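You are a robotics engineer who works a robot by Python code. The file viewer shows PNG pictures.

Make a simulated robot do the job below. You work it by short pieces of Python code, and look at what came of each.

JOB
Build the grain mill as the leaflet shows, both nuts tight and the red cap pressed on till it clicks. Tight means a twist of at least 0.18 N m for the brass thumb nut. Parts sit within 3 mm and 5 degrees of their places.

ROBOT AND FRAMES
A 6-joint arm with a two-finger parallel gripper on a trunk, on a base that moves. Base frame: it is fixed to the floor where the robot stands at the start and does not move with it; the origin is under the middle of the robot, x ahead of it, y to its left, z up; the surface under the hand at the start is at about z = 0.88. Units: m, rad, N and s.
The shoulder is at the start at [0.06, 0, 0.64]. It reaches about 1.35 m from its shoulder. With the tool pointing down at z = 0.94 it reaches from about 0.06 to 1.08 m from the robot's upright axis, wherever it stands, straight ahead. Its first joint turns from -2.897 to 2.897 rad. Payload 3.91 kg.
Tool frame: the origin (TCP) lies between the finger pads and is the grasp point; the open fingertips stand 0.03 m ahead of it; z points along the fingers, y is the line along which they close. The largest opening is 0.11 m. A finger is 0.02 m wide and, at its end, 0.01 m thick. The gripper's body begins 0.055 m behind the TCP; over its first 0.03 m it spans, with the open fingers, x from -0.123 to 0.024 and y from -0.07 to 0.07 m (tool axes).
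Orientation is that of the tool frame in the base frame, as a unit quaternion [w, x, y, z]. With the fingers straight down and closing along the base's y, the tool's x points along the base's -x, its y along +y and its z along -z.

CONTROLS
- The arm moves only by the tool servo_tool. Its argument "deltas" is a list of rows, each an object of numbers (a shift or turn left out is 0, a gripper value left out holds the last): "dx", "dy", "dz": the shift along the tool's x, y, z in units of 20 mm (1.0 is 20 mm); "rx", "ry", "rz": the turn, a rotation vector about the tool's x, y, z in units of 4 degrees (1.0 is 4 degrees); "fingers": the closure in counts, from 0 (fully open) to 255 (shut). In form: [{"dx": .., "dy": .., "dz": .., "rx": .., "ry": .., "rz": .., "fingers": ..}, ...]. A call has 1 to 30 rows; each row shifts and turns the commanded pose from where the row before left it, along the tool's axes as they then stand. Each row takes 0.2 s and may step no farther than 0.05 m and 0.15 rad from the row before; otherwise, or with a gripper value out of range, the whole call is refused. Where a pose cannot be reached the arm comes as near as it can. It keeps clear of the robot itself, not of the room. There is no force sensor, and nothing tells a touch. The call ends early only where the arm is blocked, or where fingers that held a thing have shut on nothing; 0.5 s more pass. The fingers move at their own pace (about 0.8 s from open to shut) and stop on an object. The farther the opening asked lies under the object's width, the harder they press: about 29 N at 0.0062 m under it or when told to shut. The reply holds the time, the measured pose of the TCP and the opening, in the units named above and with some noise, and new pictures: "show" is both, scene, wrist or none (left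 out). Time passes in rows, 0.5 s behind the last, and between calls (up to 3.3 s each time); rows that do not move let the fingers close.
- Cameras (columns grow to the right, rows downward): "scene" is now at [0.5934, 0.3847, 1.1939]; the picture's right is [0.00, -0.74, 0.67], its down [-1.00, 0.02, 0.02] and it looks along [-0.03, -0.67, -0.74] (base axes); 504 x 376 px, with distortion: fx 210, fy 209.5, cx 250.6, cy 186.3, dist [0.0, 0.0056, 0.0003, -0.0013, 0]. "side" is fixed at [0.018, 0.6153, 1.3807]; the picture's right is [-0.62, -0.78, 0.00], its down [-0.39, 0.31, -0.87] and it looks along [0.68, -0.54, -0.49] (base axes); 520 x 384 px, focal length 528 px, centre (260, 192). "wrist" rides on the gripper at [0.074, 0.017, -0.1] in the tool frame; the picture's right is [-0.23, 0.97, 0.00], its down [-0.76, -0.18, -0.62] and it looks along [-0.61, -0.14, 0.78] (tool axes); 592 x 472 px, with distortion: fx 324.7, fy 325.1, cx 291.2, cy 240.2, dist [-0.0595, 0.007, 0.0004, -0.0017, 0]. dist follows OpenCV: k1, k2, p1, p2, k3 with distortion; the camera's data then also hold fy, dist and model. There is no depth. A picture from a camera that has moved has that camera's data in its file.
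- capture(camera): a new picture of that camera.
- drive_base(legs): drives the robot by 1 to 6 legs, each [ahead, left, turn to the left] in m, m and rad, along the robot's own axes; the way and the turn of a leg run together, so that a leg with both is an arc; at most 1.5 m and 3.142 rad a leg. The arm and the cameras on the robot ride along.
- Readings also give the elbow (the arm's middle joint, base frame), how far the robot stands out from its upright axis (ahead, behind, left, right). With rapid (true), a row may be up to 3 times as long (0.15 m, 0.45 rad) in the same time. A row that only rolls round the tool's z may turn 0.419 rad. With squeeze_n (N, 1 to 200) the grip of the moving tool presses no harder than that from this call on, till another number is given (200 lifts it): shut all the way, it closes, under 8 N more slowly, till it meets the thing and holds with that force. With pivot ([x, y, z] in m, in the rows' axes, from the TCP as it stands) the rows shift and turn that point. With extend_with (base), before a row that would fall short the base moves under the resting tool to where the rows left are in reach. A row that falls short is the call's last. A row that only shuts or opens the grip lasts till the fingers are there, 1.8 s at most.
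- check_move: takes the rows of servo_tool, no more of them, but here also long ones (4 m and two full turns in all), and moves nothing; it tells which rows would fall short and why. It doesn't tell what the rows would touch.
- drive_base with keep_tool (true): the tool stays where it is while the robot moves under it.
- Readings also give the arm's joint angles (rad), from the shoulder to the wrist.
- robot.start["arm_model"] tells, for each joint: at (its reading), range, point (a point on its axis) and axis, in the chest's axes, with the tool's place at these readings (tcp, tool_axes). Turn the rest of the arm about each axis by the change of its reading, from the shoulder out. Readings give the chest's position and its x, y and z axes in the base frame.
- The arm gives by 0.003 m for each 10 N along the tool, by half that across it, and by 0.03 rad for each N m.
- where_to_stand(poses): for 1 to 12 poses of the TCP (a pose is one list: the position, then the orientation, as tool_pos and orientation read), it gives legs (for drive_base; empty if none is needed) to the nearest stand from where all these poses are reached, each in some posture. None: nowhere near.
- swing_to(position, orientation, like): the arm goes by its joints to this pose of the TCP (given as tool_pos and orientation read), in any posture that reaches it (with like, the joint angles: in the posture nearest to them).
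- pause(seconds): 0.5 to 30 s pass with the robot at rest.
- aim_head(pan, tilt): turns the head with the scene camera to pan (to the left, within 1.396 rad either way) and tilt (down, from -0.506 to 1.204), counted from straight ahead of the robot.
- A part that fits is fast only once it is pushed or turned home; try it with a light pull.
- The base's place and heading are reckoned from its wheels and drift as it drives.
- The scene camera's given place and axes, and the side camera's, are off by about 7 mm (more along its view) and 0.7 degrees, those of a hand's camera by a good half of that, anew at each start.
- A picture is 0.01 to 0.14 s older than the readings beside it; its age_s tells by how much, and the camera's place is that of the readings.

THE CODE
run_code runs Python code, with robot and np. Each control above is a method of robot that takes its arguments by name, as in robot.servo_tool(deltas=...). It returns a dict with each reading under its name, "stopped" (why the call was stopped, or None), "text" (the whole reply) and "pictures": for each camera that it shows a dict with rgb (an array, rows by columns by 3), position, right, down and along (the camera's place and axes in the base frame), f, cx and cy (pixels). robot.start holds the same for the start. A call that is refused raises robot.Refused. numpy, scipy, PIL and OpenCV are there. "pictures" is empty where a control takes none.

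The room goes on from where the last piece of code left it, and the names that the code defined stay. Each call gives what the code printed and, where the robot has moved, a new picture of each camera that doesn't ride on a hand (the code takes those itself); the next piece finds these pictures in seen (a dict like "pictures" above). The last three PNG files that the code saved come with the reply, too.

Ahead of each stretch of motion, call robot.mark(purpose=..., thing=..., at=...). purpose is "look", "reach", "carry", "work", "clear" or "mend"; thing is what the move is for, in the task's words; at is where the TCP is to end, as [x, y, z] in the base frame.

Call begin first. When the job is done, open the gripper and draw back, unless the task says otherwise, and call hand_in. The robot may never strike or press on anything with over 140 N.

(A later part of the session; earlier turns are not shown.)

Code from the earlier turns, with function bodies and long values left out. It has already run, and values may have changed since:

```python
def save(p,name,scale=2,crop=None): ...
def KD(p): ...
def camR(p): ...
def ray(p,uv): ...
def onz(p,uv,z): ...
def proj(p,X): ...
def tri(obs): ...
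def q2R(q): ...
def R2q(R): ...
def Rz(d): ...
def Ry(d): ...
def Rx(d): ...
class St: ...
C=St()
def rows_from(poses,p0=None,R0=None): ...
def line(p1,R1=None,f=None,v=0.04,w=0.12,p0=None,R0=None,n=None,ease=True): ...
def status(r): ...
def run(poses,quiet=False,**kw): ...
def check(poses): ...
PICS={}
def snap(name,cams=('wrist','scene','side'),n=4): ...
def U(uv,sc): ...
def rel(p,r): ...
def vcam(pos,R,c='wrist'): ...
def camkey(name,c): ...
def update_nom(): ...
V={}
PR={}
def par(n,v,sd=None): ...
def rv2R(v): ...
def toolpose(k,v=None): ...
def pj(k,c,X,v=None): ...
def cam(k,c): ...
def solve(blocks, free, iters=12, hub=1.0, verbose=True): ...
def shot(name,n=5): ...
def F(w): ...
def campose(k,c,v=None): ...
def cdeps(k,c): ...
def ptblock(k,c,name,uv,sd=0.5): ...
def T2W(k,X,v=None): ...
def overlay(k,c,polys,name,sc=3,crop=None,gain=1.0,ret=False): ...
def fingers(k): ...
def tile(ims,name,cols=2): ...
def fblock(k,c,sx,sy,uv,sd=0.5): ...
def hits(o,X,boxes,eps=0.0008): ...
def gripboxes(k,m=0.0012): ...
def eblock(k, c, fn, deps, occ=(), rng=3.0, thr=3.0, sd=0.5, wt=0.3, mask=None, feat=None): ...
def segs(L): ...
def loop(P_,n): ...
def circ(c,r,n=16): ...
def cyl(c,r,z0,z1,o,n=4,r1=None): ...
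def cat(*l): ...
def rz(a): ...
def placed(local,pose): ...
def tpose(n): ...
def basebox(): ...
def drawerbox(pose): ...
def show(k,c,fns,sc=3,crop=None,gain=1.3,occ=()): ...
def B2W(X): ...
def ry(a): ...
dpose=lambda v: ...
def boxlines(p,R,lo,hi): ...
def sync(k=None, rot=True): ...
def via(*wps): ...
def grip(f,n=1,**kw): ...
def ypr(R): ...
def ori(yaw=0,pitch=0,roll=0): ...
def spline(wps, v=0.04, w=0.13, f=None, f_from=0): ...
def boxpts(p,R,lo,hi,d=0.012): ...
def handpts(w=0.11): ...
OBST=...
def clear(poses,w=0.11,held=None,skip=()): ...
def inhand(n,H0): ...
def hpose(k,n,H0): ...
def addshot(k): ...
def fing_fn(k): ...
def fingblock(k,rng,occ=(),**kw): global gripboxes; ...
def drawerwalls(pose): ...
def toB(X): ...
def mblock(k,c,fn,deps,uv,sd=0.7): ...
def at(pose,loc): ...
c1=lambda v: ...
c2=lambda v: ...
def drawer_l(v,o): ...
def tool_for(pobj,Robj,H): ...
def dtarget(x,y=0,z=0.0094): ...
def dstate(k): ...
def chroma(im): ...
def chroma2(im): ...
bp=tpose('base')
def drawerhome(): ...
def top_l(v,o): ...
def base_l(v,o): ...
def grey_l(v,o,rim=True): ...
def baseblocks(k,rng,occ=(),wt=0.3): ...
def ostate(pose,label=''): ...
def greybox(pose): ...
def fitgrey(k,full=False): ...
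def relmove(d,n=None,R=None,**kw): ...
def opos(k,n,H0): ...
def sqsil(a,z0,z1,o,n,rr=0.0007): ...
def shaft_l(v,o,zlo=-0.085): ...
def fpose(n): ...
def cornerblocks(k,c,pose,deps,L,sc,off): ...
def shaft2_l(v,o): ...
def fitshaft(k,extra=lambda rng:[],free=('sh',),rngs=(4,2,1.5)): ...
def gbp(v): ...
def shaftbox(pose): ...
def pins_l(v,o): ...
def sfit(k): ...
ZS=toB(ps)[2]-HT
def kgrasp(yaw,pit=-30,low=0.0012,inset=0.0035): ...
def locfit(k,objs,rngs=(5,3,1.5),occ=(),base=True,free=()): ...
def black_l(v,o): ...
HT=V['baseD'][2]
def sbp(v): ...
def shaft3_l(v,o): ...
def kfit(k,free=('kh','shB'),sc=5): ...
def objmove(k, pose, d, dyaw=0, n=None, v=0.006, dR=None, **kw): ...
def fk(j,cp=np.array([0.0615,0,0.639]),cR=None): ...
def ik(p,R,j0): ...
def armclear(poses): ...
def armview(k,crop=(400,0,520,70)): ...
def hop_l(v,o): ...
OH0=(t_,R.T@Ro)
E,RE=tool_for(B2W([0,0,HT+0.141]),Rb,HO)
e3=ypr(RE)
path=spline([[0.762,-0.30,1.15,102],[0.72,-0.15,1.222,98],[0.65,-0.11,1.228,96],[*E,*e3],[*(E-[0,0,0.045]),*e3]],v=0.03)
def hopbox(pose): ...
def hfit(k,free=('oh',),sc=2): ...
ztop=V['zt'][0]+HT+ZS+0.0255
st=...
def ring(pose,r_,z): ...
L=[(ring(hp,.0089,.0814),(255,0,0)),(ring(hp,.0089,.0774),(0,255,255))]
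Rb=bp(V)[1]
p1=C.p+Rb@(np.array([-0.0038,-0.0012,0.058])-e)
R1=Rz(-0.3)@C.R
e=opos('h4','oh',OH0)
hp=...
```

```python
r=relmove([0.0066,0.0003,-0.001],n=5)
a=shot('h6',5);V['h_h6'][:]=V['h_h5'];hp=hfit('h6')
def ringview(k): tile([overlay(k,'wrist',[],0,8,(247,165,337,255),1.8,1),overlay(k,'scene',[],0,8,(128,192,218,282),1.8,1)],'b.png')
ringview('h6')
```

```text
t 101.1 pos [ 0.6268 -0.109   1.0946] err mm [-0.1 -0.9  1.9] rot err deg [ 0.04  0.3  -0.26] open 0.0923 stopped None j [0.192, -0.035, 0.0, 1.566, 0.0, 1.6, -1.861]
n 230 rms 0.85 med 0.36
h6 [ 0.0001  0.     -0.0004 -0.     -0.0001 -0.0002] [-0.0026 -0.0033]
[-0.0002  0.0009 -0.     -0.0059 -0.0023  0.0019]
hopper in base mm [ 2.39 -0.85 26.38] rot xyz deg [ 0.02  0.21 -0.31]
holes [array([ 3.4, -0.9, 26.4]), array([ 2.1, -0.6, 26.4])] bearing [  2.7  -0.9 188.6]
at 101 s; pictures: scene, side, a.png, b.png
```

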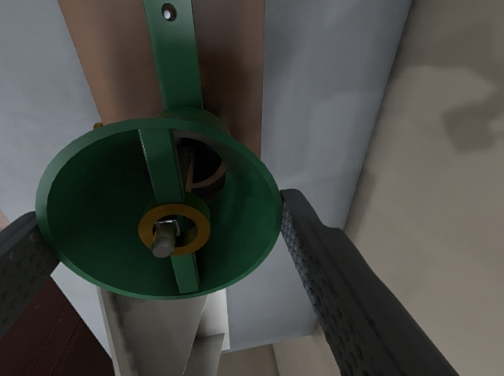

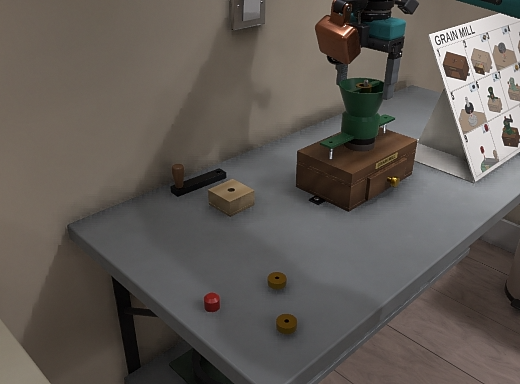

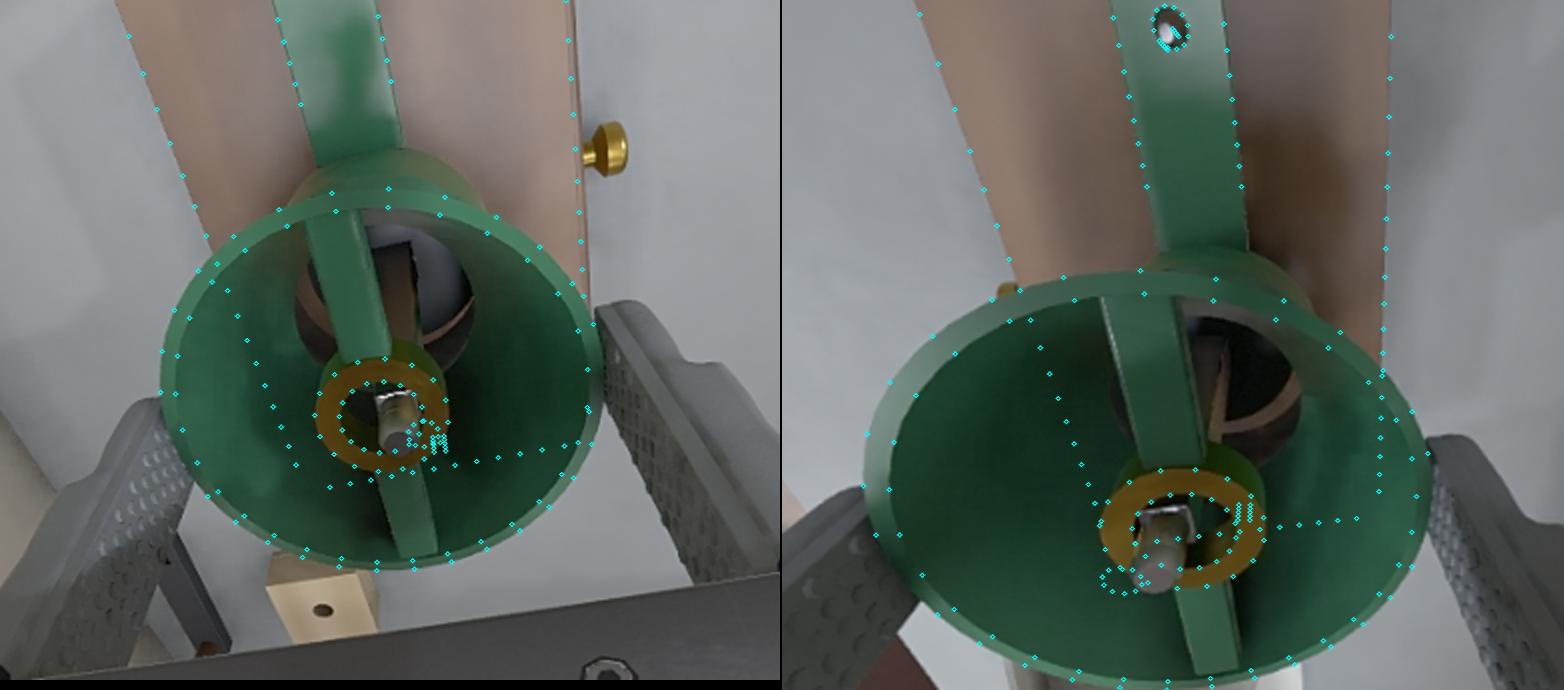

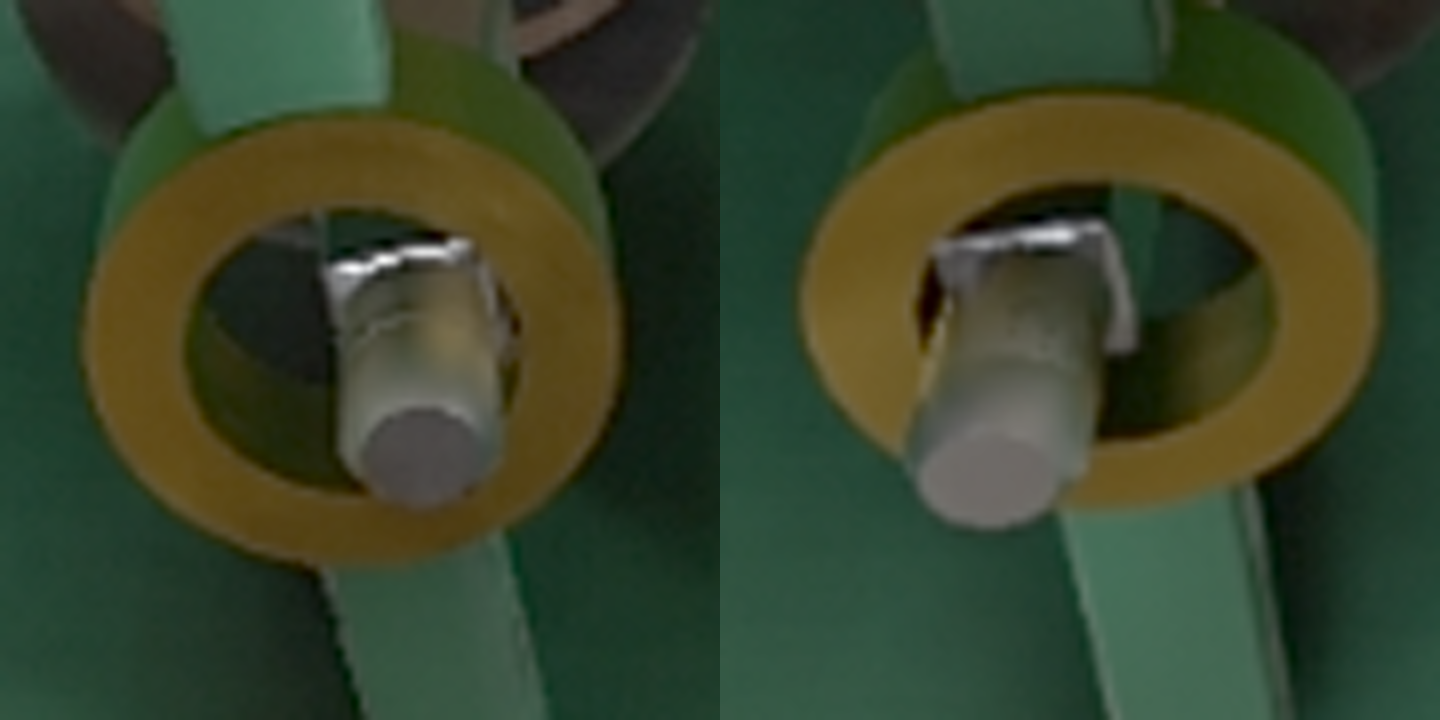

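```python
X,res=tri([(cam('h6','wrist'),U((422,458),8)+[247,165]),(cam('h6','scene'),U((270,477),8)+[128,192])]);tp=toB(X)-[0,0,HT];print(tp,res)
par('top',tp,0.004)
topfn=placed(lambda v,o:circ(v['top']+[0,0,v['baseD'][2]],.003,20),bp)
def topfit(k):
    for rng in(2.5,1.2): solve([eblock(k,c,topfn,['top'],(),rng) for c in('wrist','scene')],['top'],verbose=False)
    print('shaft top mm',np.round(V['top']*1000,2))
topfit('h6')
b=toB(at(hp,lambda v:(0,0,.082))(V));tgt=V['top'][:2]*0.82*0.7
r=objmove('h6',hp,[tgt[0]-b[0],(tgt[1]-b[1])*.5,-0.004],0.35,n=4)
a=shot('h7',5);V['h_h7'][:]=V['h_h6'];hp=hfit('h7');topfit('h7');ringview('h7')
```

```text
[-0.0009 -0.0007  0.128 ] [array([-0.3, -0. ]), array([-0.3, -0. ])]
shaft top mm [ -0.9   -0.84 128.13]
t 102.7 pos [ 0.6233 -0.1085  1.091 ] err mm [-0.4 -0.3  2.3] rot err deg [ 0.13  0.07 -0.04] open 0.0923 stopped None j [0.192, -0.04, 0.0, 1.576, 0.0, 1.593, -1.871]
n 232 rms 0.79 med 0.29
h7 [-0.0001 -0.     -0.0003  0.      0.     -0.0002] [-0.0029 -0.0033]
[-0.0002  0.0011 -0.     -0.0078 -0.0023  0.0055]
hopper in base mm [-0.24 -0.01 23.13] rot xyz deg [ 0.06  0.27 -0.04]
holes [array([ 0.3, -0. , 23.2]), array([-0.2,  0.2, 23. ])] bearing [  0.2  -0.1 185.4]
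shaft top mm [ -0.85  -0.18 128.11]
at 103 s; pictures: scene, side, a.png, b.png
```

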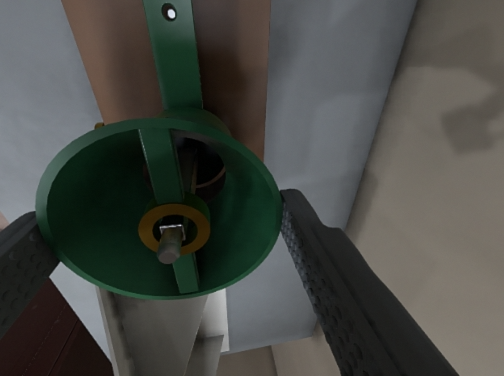

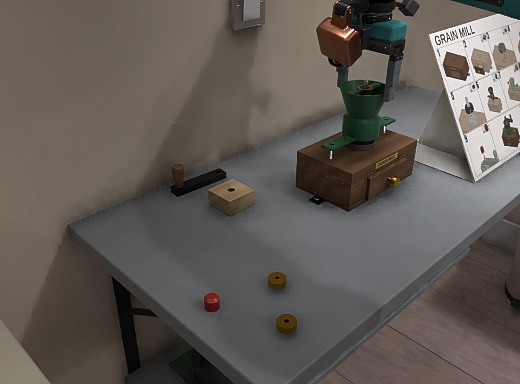

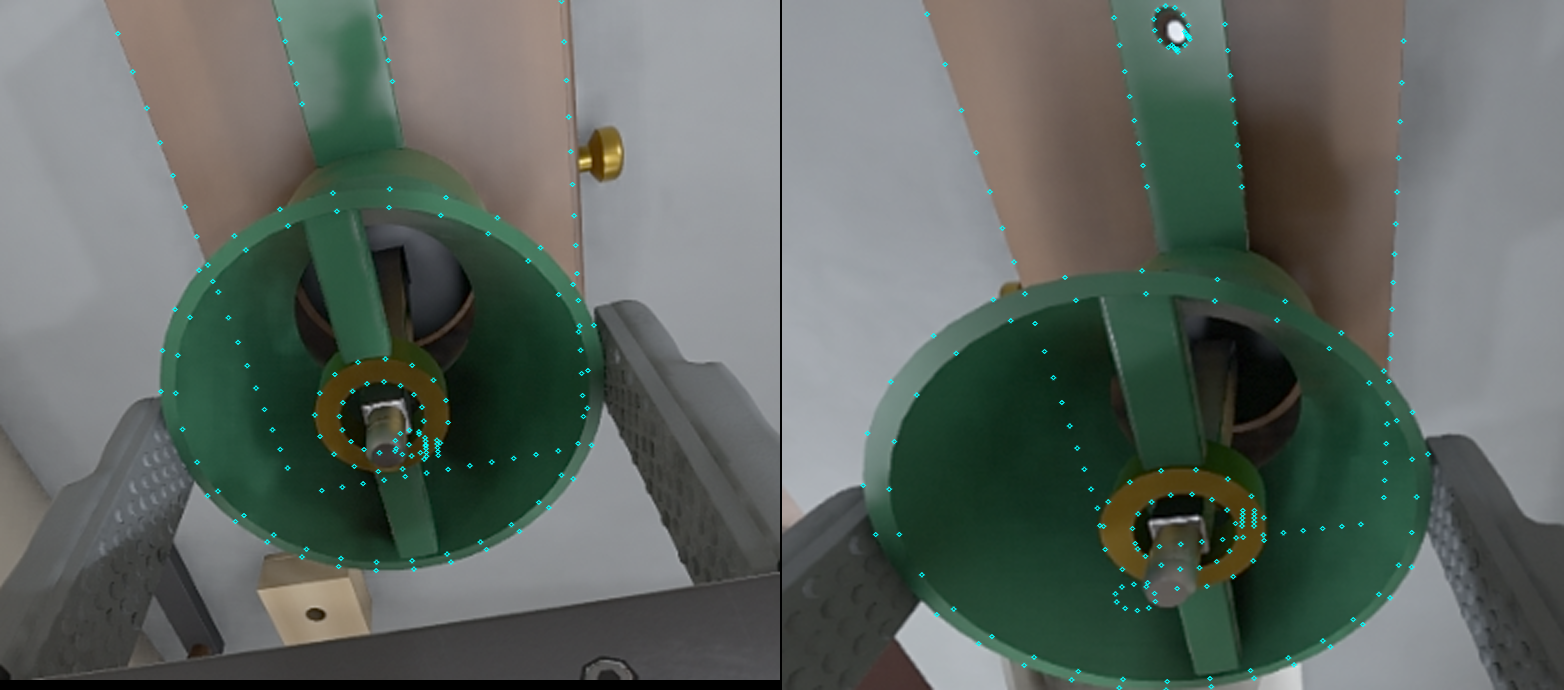

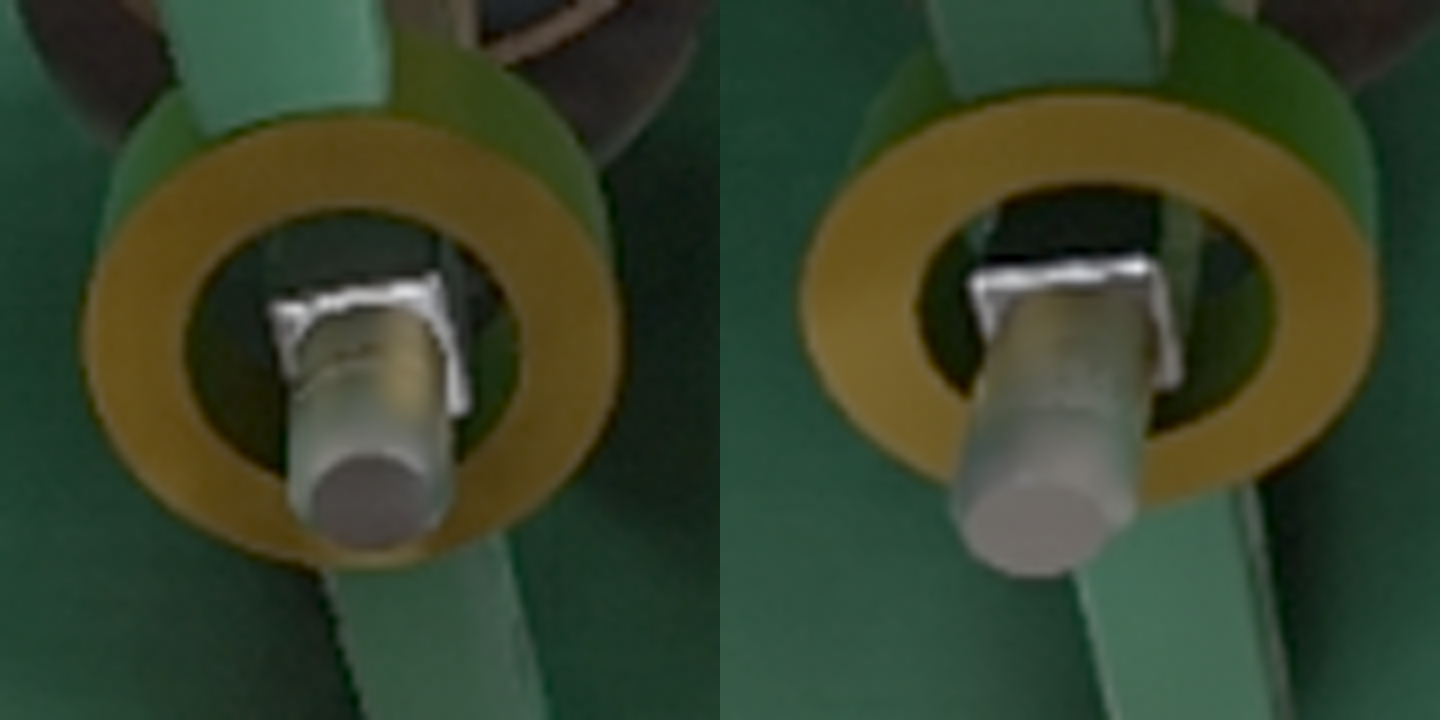

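```python
V['shB'][:]=[0,0,0,0.002,-0.007,0]
r=relmove([-0.0005,0,-0.0055],n=3)
a=shot('h8',5);V['h_h8'][:]=V['h_h7'];hp=hfit('h8');topfit('h8');e=opos('h8','oh',OH0)
if e[2]<0.0188:
    r=relmove([0.0003,0,0.0005-e[2]],n=4)
    a=shot('h9',5);V['h_h9'][:]=V['h_h8'];hp=hfit('h9')
```

```text
t 103.6 pos [ 0.6228 -0.1094  1.0868] err mm [-0.4 -1.1  3.6] rot err deg [ 0.13  0.07 -0.04] open 0.0923 stopped None j [0.194, -0.042, 0.0, 1.587, 0.002, 1.587, -1.871]
n 229 rms 0.73 med 0.37
h8 [ 0.0002  0.     -0.0002  0.     -0.0002 -0.0004] [-0.0025 -0.0035]
[-0.0004  0.001   0.     -0.0068 -0.0034  0.0049]
hopper in base mm [-0.98 -0.48 19.08] rot xyz deg [0.1  0.2  0.01]
holes [array([-0.5, -0.5, 19.2]), array([-0.8, -0.2, 18.9])] bearing [ -0.7  -0.6 181.3]
shaft top mm [ -1.09  -0.45 128.2 ]
at 104 s; pictures: scene, side, a.png
```

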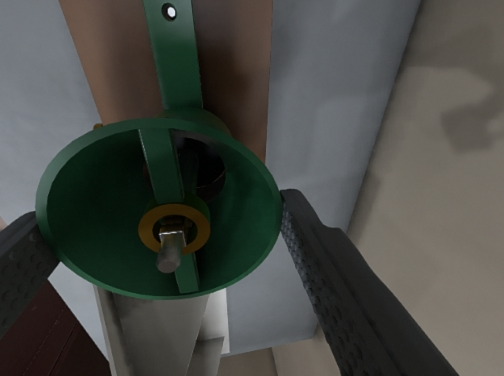

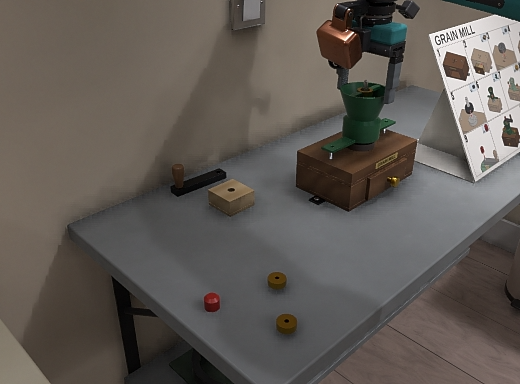

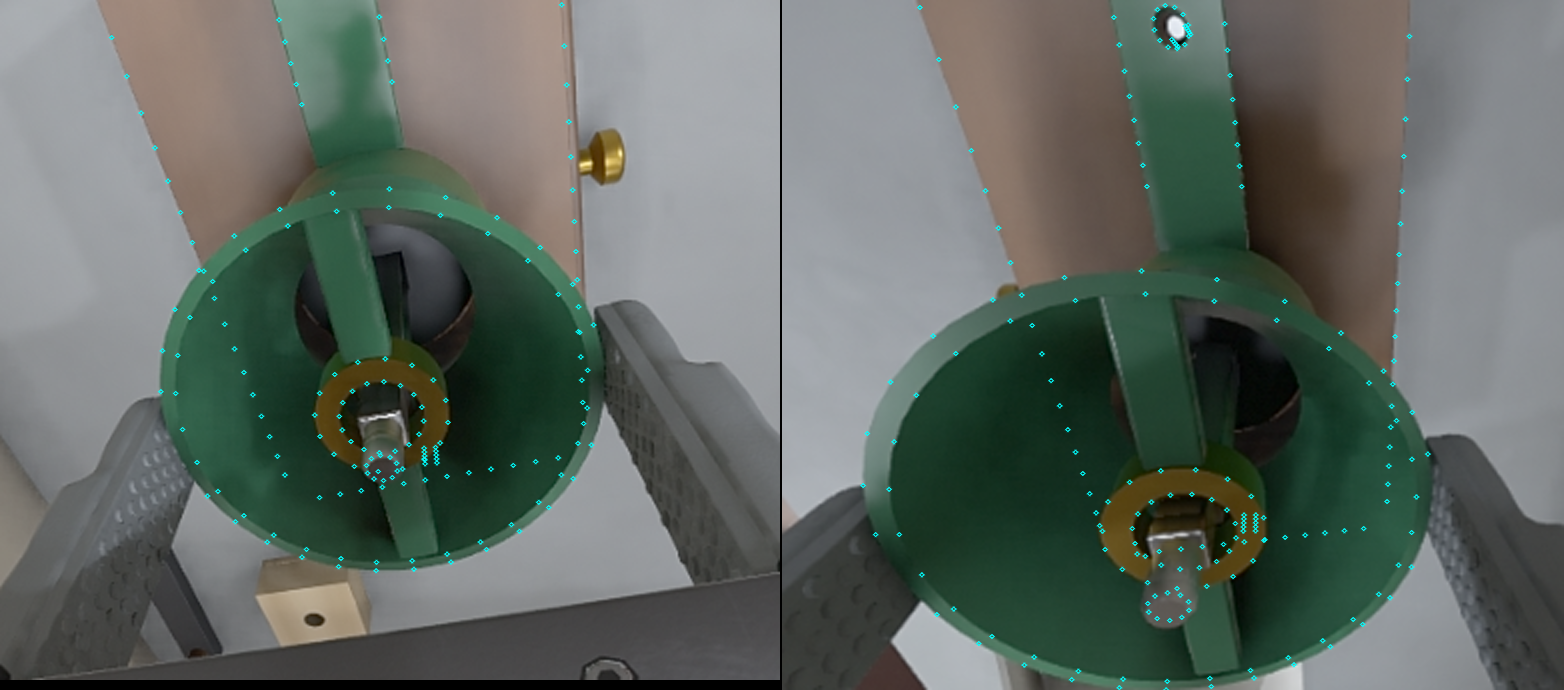

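```python
z0=C.last['tool_pos'][2]
r=relmove([0.0004,0.0001,-0.004],n=2)
if z0-r['tool_pos'][2]>0.0028:
    r=relmove([0.0002,0,-0.0152],n=4)
a=shot('h9',5);V['h_h9'][:]=V['h_h8'];hp=hfit('h9')
tile([overlay('r2','wrist',[],0,10,(35,150,85,200),1.5,1),overlay('r2','scene',[],0,10,(367,86,417,136),1.5,1),overlay('start','wrist',[],0,10,(53,7,103,57),1.5,1),overlay('start','side',[],0,12.5,(257,261,297,301),1.5,1),overlay('start','side',[],0,12.5,(267,304,307,344),1.5,1),overlay('r2','wrist',[],0,10,(26,37,76,87),1.5,1)],'b.png',3)
```

```text
t 104.3 pos [ 0.6225 -0.1088  1.0831] err mm [-1.1 -0.6  3.9] rot err deg [ 0.13  0.07 -0.04] open 0.0923 stopped None j [0.192, -0.044, 0.0, 1.595, 0.002, 1.576, -1.871]
t 106.0 pos [ 0.6228 -0.1086  1.0687] err mm [-1.  -0.5  4.7] rot err deg [ 0.13  0.07 -0.04] open 0.0923 stopped None j [0.192, -0.044, 0.0, 1.625, 0.0, 1.55, -1.869]
n 227 rms 0.87 med 0.37
h9 [ 0.0002  0.0005 -0.0006  0.0002 -0.     -0.0003] [-0.0027 -0.004 ]
[-0.0007  0.001   0.0001 -0.0062 -0.0067  0.0047]
hopper in base mm [-0.6   1.15 -0.15] rot xyz deg [0.27 0.17 0.06]
holes [array([-0.2,  1.1,  0.3]), array([-0.4,  1.4, -0.5])] bearing [ -0.3   0.7 162.1]
at 106 s; pictures: scene, side, a.png, b.png
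```

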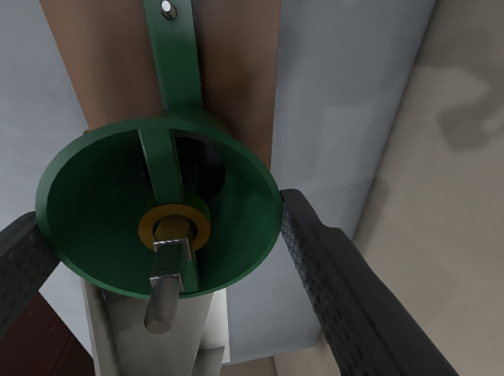

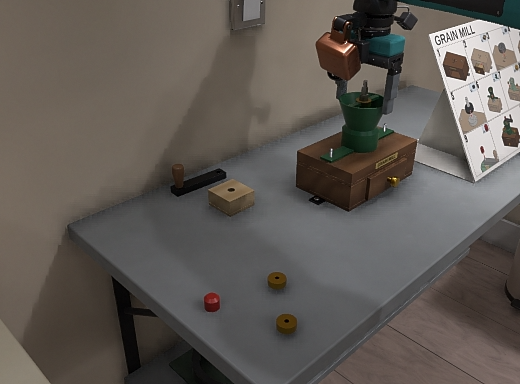

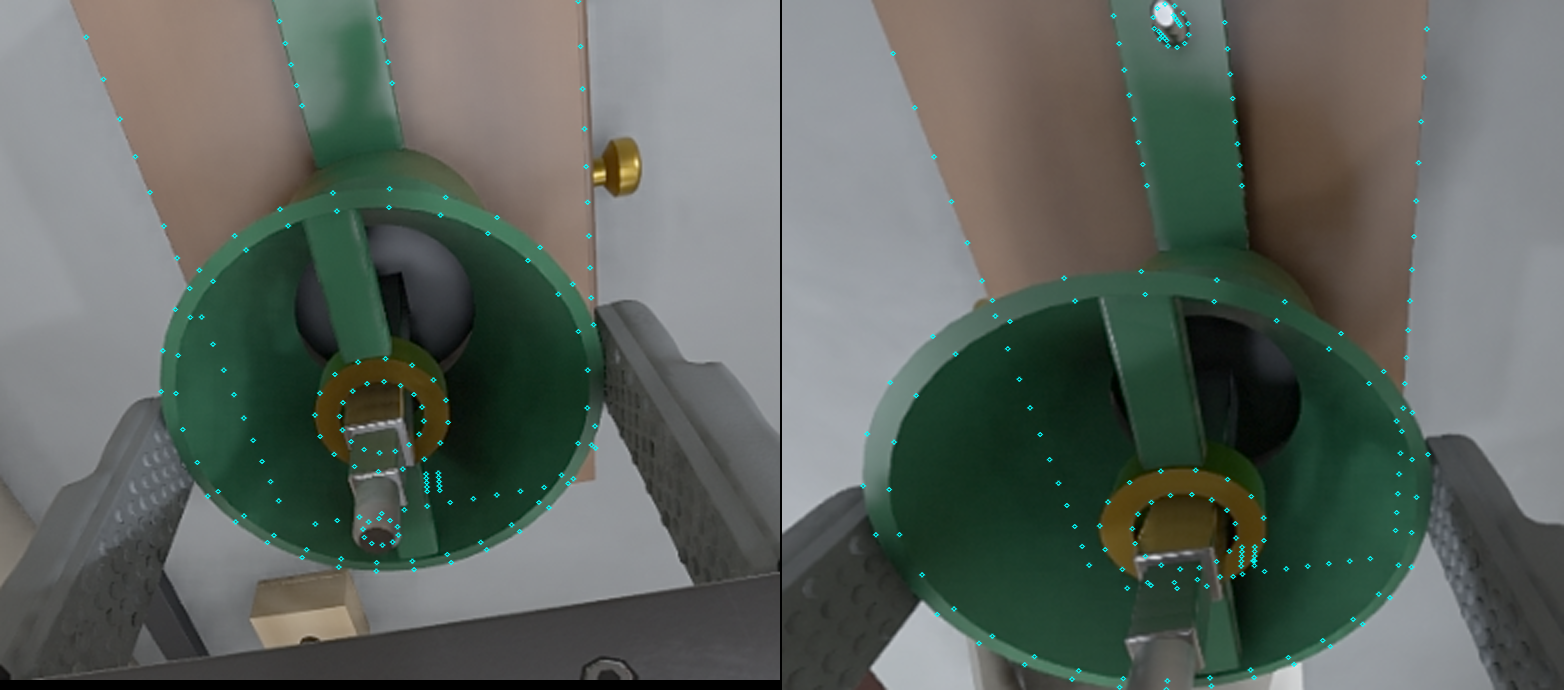

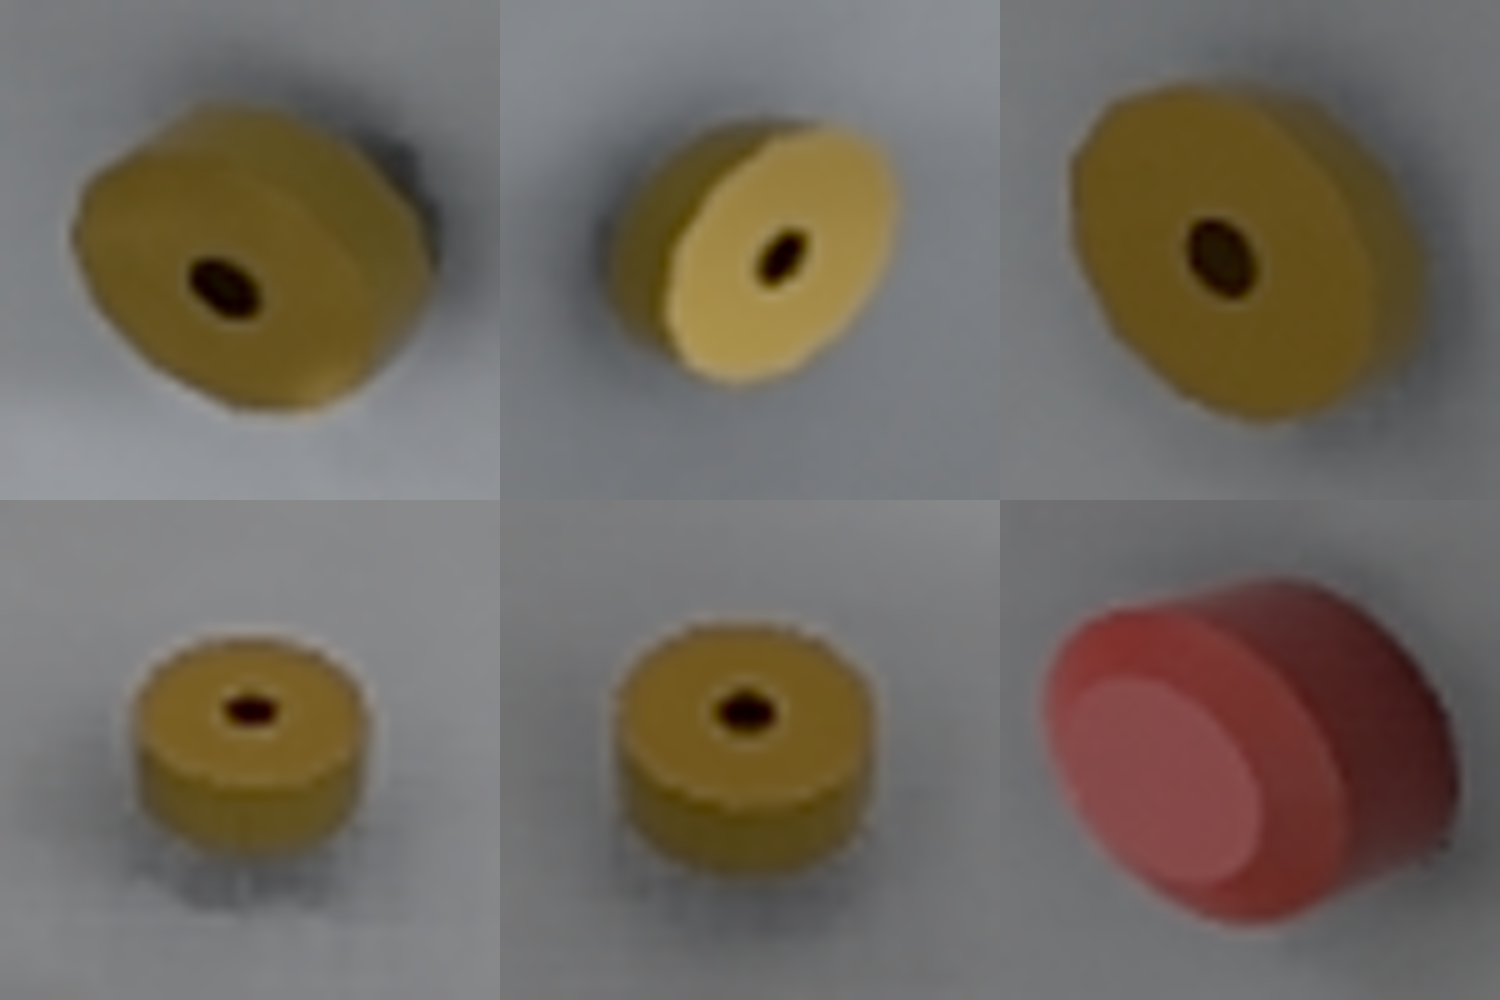

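```python
pb,Rb=bp(V)
for i,(z0,z1) in enumerate(((0,.055),(.055,.067),(.067,.079),(.079,.0921))):
    rr=max(.035,.0272+(z1-.0388)*.351)
    for a_ in range(0,180,15): OBST['hop%d_%d'%(i,a_)]=(B2W([0,0,HT]),Rz(a_),(-rr,-rr*.132,z0),(rr,rr*.132,z1))
OBST['shaft2']=(B2W([0,0,HT]),Rb,(-.0045,-.0045,0),(.0045,.0045,.1282))
def clear(poses,w=0.11,held=None,skip=(),lim=0.03,ret=False):
    H=handpts(w)
    if held is not None: H['held']=held
    res={}
    for i,(p,R,f) in enumerate(poses):
        for hn,X in H.items():
            Xw=X@(C.dR@R).T+p+C.dp
            for on,(c,Q,lo,hi) in OBST.items():
                on='hop' if on.startswith('hop') else on
                if on in skip: continue
                Y=(Xw-c)@Q;d=np.linalg.norm(np.maximum(np.maximum(np.array(lo)-Y,Y-np.array(hi)),0),axis=1).min()
                if d<res.get((hn,on),(lim,))[0]: res[(hn,on)]=(round(float(d),4),i)
    if ret: return res
    print(len(poses),'rows;',res)
robot.mark(purpose='clear',thing='hopper',at=[0.62,-0.09,1.11])
r=grip(0);a=shot('h10',3)
C.dp=np.array([-0.001,0,0.002]);C.dR=np.eye(3);NA=V['p_nutA'].copy()
robot.mark(purpose='reach',thing='brass thumb nut',at=[NA[0],NA[1],0.917])
path=spline([[0.622,-0.105,1.105,96,0],[0.585,0.0,1.11,108,0],[0.49,0.19,1.02,152,0],[NA[0],NA[1],0.945,160,0]],v=0.04,f=F(0.044),f_from=6)
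clear(path[:6]);clear(path[6:],0.044)
r=run(path);a=shot('n0',5);V['h_n0'][:]=V['h_h9']
tile([overlay('n0','wrist',[],0,7,(240,115,350,225),1.5,1),overlay('n0','scene',[],0,7,(125,135,235,245),1.5,1)],'a.png')
```

```text
t 106.5 pos [ 0.6217 -0.1096  1.0669] err mm [-2.1 -1.5  2.9] rot err deg [ 0.13  0.07 -0.04] open 0.11 stopped None j [0.192, -0.044, 0.0, 1.627, 0.002, 1.548, -1.871]
6 rows; {('fing', 'hop'): (0.0095, 0)}
9 rows; {('fing', 'nutA'): (0.0178, 8)}
t 110.8 pos [0.474  0.2225 0.9451] err mm [1.5 0.6 2.1] rot err deg [-0.09  0.13 -0.15] open 0.0441 stopped None j [-0.496, -0.204, 0.0, 2.002, -0.002, 1.346, -2.293]
at 111 s; pictures: scene, side, a.png
```

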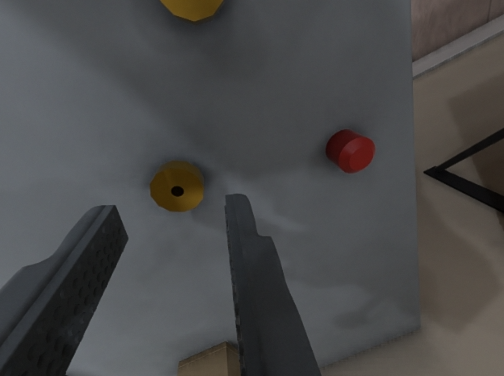

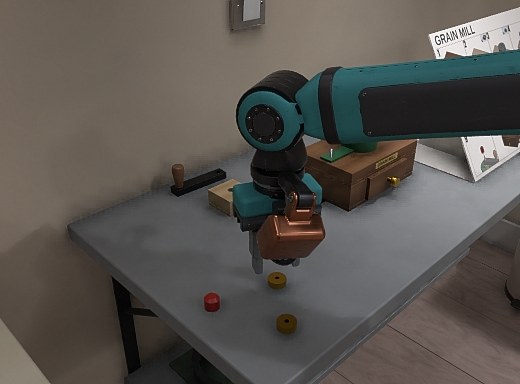

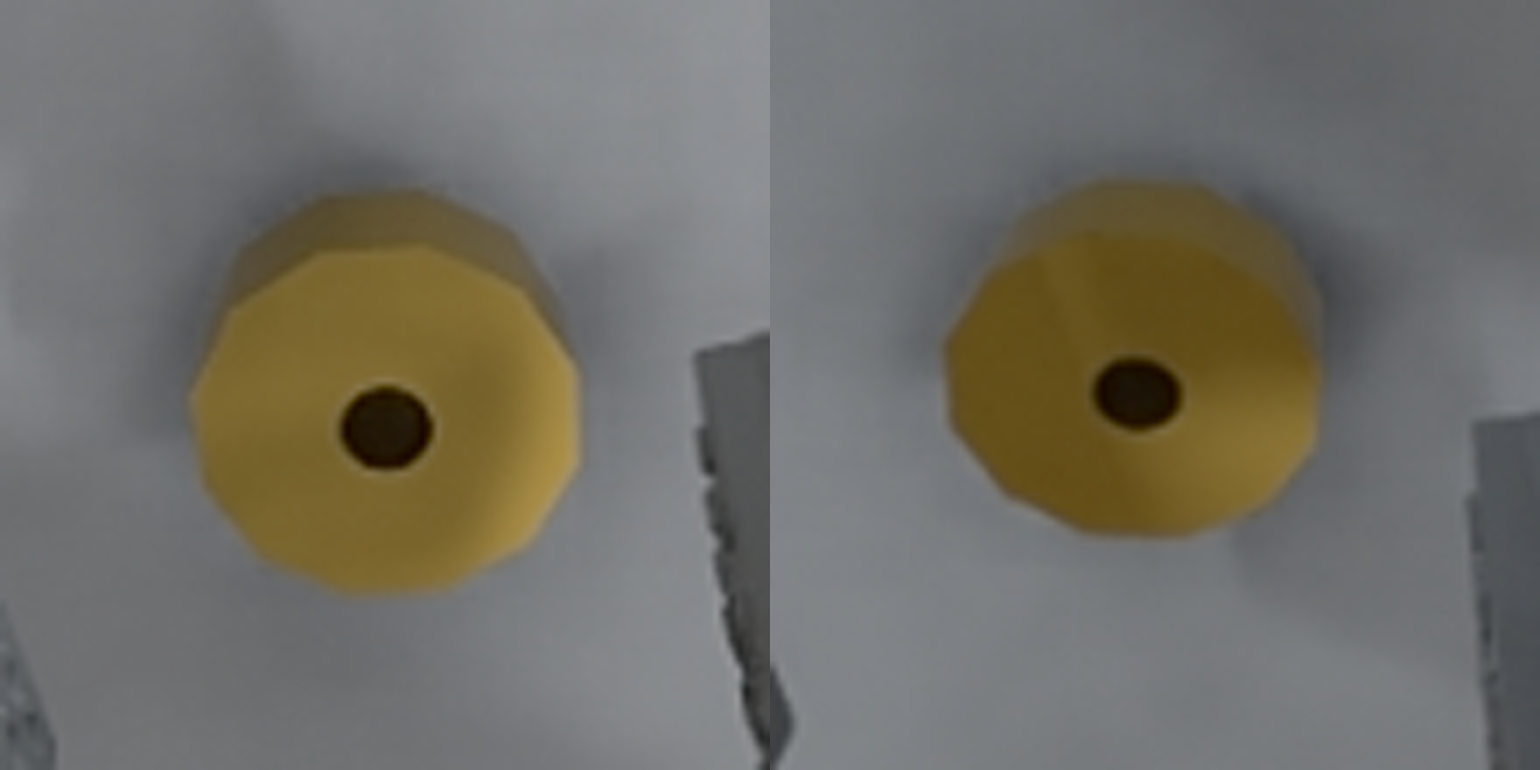

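```python
par('nutD',[0.0135,0.014,0.0031,0.004],0.003)
def yellow(im): return (im[...,0]*.6+im[...,1]*.4-im[...,2])[...,None]*1.5
def nut_l(v,o):
    a,h,rh,hb=v['nutD'];R_=a/np.cos(np.pi/12);L=[]
    for i in range(12):
        t=i*np.pi/6;z=hb if (np.cos(t)*o[0]+np.sin(t)*o[1])>a else h
        L.append(((R_*np.cos(t-np.pi/12),R_*np.sin(t-np.pi/12),z),(R_*np.cos(t+np.pi/12),R_*np.sin(t+np.pi/12),z),6))
    return segs(L)
def nuth_l(v,o): return circ((0,0,v['nutD'][1]),v['nutD'][2],16)
def nutblocks(k,pose,deps,rng,hole=True):
    return [eblock(k,c,placed(nut_l,pose),deps,(),rng,feat=yellow) for c in('wrist','scene')]+([eblock(k,c,placed(nuth_l,pose),deps,(),min(rng,2.5)) for c in('wrist','scene')] if hole else [])
cw=cam('n0','wrist');cn=onz(cw,U((387,428),7)+[240,115],0.8937);vv=[onz(cw,U(q,7)+[240,115],0.8937)-cn for q in[(320,255),(425,245),(522,290),(578,375),(191,405),(228,313)]]
an=np.angle(np.sum([np.exp(12j*np.arctan2(q[1],q[0])) for q in vv]))/12+np.pi/12;print(cn,np.degrees(an))
par('nA',[cn[0],cn[1],an]);np_=tpose('nA')
for rng in(5,2): solve([fingblock('n0',rng)],['h_n0','o_n0'],hub=rng/1.5,verbose=False)
for rng in(3,2,1.2,1.2): sd=solve(nutblocks('n0',np_,['nA','nutD'],rng)+[fingblock('n0',1.5,wt=.15)],['nA','nutD','h_n0','o_n0'])
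print(V['nA'],np.degrees(V['nA'][2]),V['nutD'],sd)
fs=[placed(nut_l,np_),placed(nuth_l,np_)]
tile([show('n0','wrist',fs,5,(240,115,350,225),1.5),show('n0','scene',fs,5,(125,135,235,245),1.5),show('n0','side',fs,12,(257,261,297,301),1.5)],'a.png',3)
C.dp=np.zeros(3)
for nm,ys in(('studL',range(180,-31,-15)),('studR',range(30,-91,-10))):
    for yaw in ys: print(nm,yaw,clear([(B2W([*V[nm][:2],HT+0.0008+0.004+0.014-0.007+0.03]),ori(yaw),0)],0.036,skip=('base','studL','studR'),lim=0.02,ret=True))
```

```text
[0.4715 0.2221 0.8937] 1.6919887273902663
n 207 rms 1.07 med 0.34
n 207 rms 0.71 med 0.3
n 203 rms 0.53 med 0.27
n 203 rms 0.49 med 0.32
[0.4719 0.2219 0.0112] 0.640793737381589 [0.0134 0.015  0.0032 0.0049] {'nA': array([0.0001, 0.0001, 0.0241]), 'nutD': array([0.0001, 0.0002, 0.0001, 0.0004]), 'h_n0': array([0.0006, 0.0008]), 'o_n0': array([0.0001])}
studL 180 {('fing', 'hop'): (0.0026, 0), ('body', 'shaft'): (0.0079, 0), ('body', 'shaft2'): (0.0096, 0), ('body', 'hop'): (0.0047, 0)}
studL 165 {('fing', 'hop'): (0.0009, 0), ('body', 'shaft'): (0.0039, 0), ('body', 'shaft2'): (0.0055, 0), ('body', 'hop'): (0.0047, 0)}
studL 150 {('fing', 'hop'): (0.0041, 0), ('body', 'shaft'): (0.0148, 0), ('body', 'shaft2'): (0.0169, 0), ('body', 'hop'): (0.0047, 0)}
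studL 135 {('fing', 'hop'): (0.0109, 0), ('body', 'hop'): (0.0047, 0)}
studL 120 {('fing', 'hop'): (0.0198, 0), ('body', 'hop'): (0.0067, 0), ('cam', 'shaft2'): (0.0045, 0)}
studL 105 {('body', 'hop'): (0.012, 0), ('cam', 'shaft2'): (0.005, 0)}
studL 90 {('body', 'hop'): (0.0126, 0), ('cam', 'shaft2'): (0.0126, 0)}
studL 75 {('body', 'hop'): (0.008, 0)}
studL 60 {('fing', 'hop'): (0.0125, 0), ('body', 'hop'): (0.0047, 0)}
studL 45 {('fing', 'hop'): (0.005, 0), ('body', 'shaft'): (0.0186, 0), ('body', 'hop'): (0.0047, 0)}
studL 30 {('fing', 'hop'): (0.0015, 0), ('body', 'shaft'): (0.004, 0), ('body', 'shaft2'): (0.0056, 0), ('body', 'hop'): (0.0047, 0)}
studL 15 {('fing', 'hop'): (0.0021, 0), ('body', 'shaft'): (0.0076, 0), ('body', 'shaft2'): (0.0093, 0), ('body', 'hop'): (0.0047, 0)}
studL 0 {('fing', 'hop'): (0.0026, 0), ('body', 'shaft'): (0.0079, 0), ('body', 'shaft2'): (0.0096, 0), ('body', 'hop'): (0.0047, 0), ('head', 'hop'): (0.0126, 0)}
studL -15 {('fing', 'hop'): (0.0009, 0), ('body', 'shaft'): (0.0039, 0), ('body', 'shaft2'): (0.0055, 0), ('body', 'hop'): (0.0047, 0), ('head', 'shaft'): (0.0173, 0), ('head', 'shaft2'): (0.0163, 0), ('head', 'hop'): (0.0021, 0)}
studL -30 {('fing', 'hop'): (0.0041, 0), ('body', 'shaft'): (0.0148, 0), ('body', 'shaft2'): (0.0169, 0), ('body', 'hop'): (0.0047, 0), ('head', 'shaft'): (0.0032, 0), ('head', 'shaft2'): (0.0032, 0), ('head', 'hop'): (0.0, 0)}
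studR 30 {('fing', 'hop'): (0.0018, 0), ('body', 'shaft'): (0.0045, 0), ('body', 'shaft2'): (0.0058, 0), ('body', 'hop'): (0.0047, 0), ('head', 'hop'): (0.0093, 0), ('wrist', 'leaflet'): (0.0027, 0)}
studR 20 {('fing', 'hop'): (0.0013, 0), ('body', 'shaft'): (0.0056, 0), ('body', 'shaft2'): (0.0075, 0), ('body', 'hop'): (0.0047, 0), ('head', 'hop'): (0.0167, 0), ('wrist', 'leaflet'): (0.0127, 0)}
studR 10 {('fing', 'hop'): (0.0034, 0), ('body', 'shaft'): (0.0088, 0), ('body', 'leaflet'): (0.0137, 0), ('body', 'shaft2'): (0.0106, 0), ('body', 'hop'): (0.0047, 0), ('wrist', 'leaflet'): (0.0181, 0)}
studR 0 {('fing', 'hop'): (0.0029, 0), ('body', 'shaft'): (0.0084, 0), ('body', 'leaflet'): (0.0088, 0), ('body', 'shaft2'): (0.01, 0), ('body', 'hop'): (0.0047, 0)}
studR -10 {('fing', 'hop'): (0.0014, 0), ('body', 'shaft'): (0.0048, 0), ('body', 'leaflet'): (0.0124, 0), ('body', 'shaft2'): (0.0066, 0), ('body', 'hop'): (0.0047, 0)}
studR -20 {('fing', 'hop'): (0.0018, 0), ('body', 'shaft'): (0.0046, 0), ('body', 'leaflet'): (0.0136, 0), ('body', 'shaft2'): (0.0061, 0), ('body', 'hop'): (0.0047, 0)}
studR -30 {('fing', 'hop'): (0.0043, 0), ('body', 'shaft'): (0.0145, 0), ('body', 'leaflet'): (0.0123, 0), ('body', 'shaft2'): (0.0164, 0), ('body', 'hop'): (0.0047, 0), ('wrist', 'leaflet'): (0.0173, 0)}
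studR -40 {('fing', 'hop'): (0.0081, 0), ('body', 'leaflet'): (0.0087, 0), ('body', 'hop'): (0.0047, 0), ('wrist', 'leaflet'): (0.0138, 0)}
studR -50 {('fing', 'hop'): (0.0137, 0), ('body', 'leaflet'): (0.0135, 0), ('body', 'hop'): (0.0047, 0), ('cam', 'shaft2'): (0.0137, 0), ('wrist', 'leaflet'): (0.0045, 0)}
studR -60 {('fing', 'hop'): (0.0197, 0), ('body', 'hop'): (0.0067, 0), ('head', 'leaflet'): (0.0119, 0), ('cam', 'shaft2'): (0.0045, 0), ('wrist', 'leaflet'): (0.0027, 0)}
studR -70 {('body', 'hop'): (0.0107, 0), ('head', 'leaflet'): (0.0, 0), ('cam', 'shaft2'): (0.0046, 0), ('wrist', 'leaflet'): (0.0127, 0)}
studR -80 {('body', 'hop'): (0.0128, 0), ('head', 'leaflet'): (0.0, 0), ('cam', 'shaft2'): (0.0046, 0), ('wrist', 'leaflet'): (0.0181, 0)}
studR -90 {('body', 'hop'): (0.0128, 0), ('head', 'leaflet'): (0.0, 0), ('cam', 'shaft2'): (0.012, 0)}
at 111 s; pictures: a.png
```

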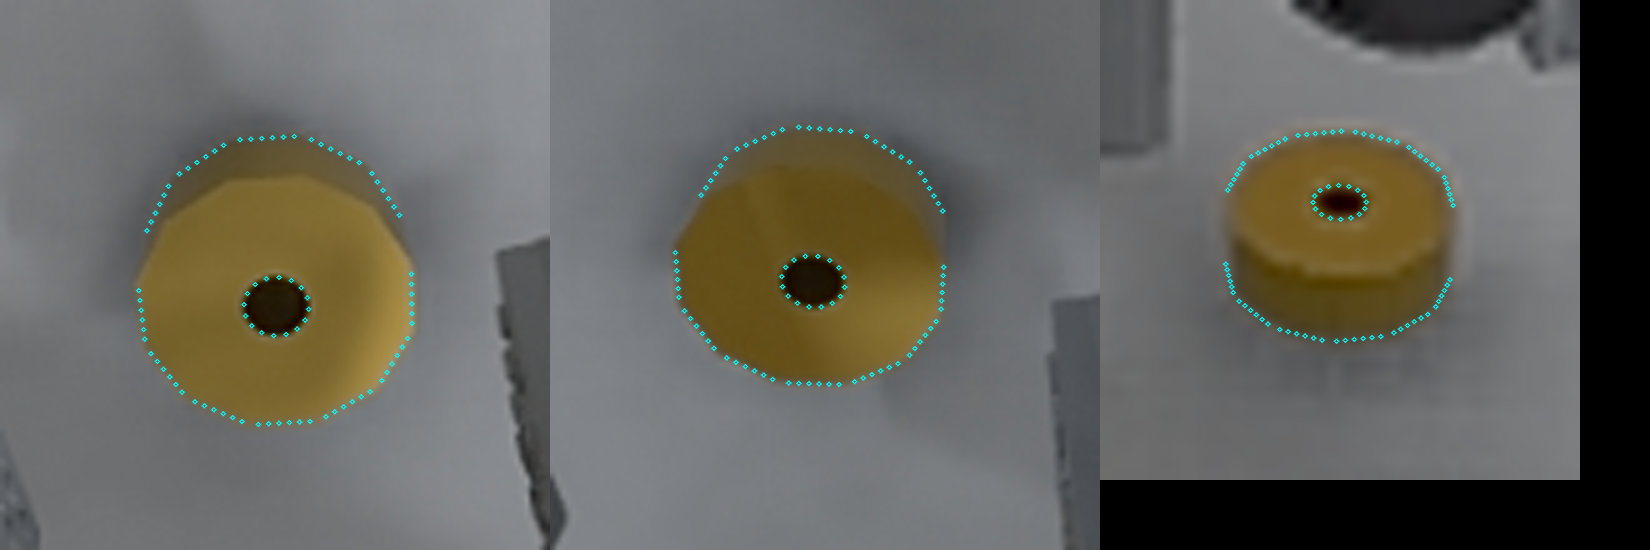

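```python
def handlines(k):
    p,R=toolpose(k);w=PICS[k]['read']['opening']/2
    L=[(l,(255,255,0)) for l in boxlines(p,R,(-.024,-.06,-.072),(.024,.06,-.055))]
    for sg in(1,-1):
        ys=sorted([sg*w,sg*(w+.016)]);L+=[(l,(255,0,0)) for l in boxlines(p,R,(-.011,ys[0],-.06),(.011,ys[1],-.042))]
    t,Q=campose(k,'wrist');L+=boxlines(t,Q,(-.011,-.011,-.028),(.011,.011,-.006))
    L+=[(T2W(k,[(.04*np.cos(t),.04*np.sin(t),z) for t in np.linspace(0,2*np.pi,24)]),(0,255,0)) for z in(-.15,)]
    return L
tile([overlay('start','side',handlines('start'),0,4.3,(0,0,180,170),1.6,1),overlay('r1','side',handlines('r1'),0,6.5,(295,0,415,110),1.6,1),overlay('r2','side',handlines('r2'),0,5,(55,15,210,145),1.6,1),overlay('r2','wrist',handlines('r2')[:12],0,1.3,None,1.6,1)],'a.png')
```

```text
at 111 s; pictures: a.png
```

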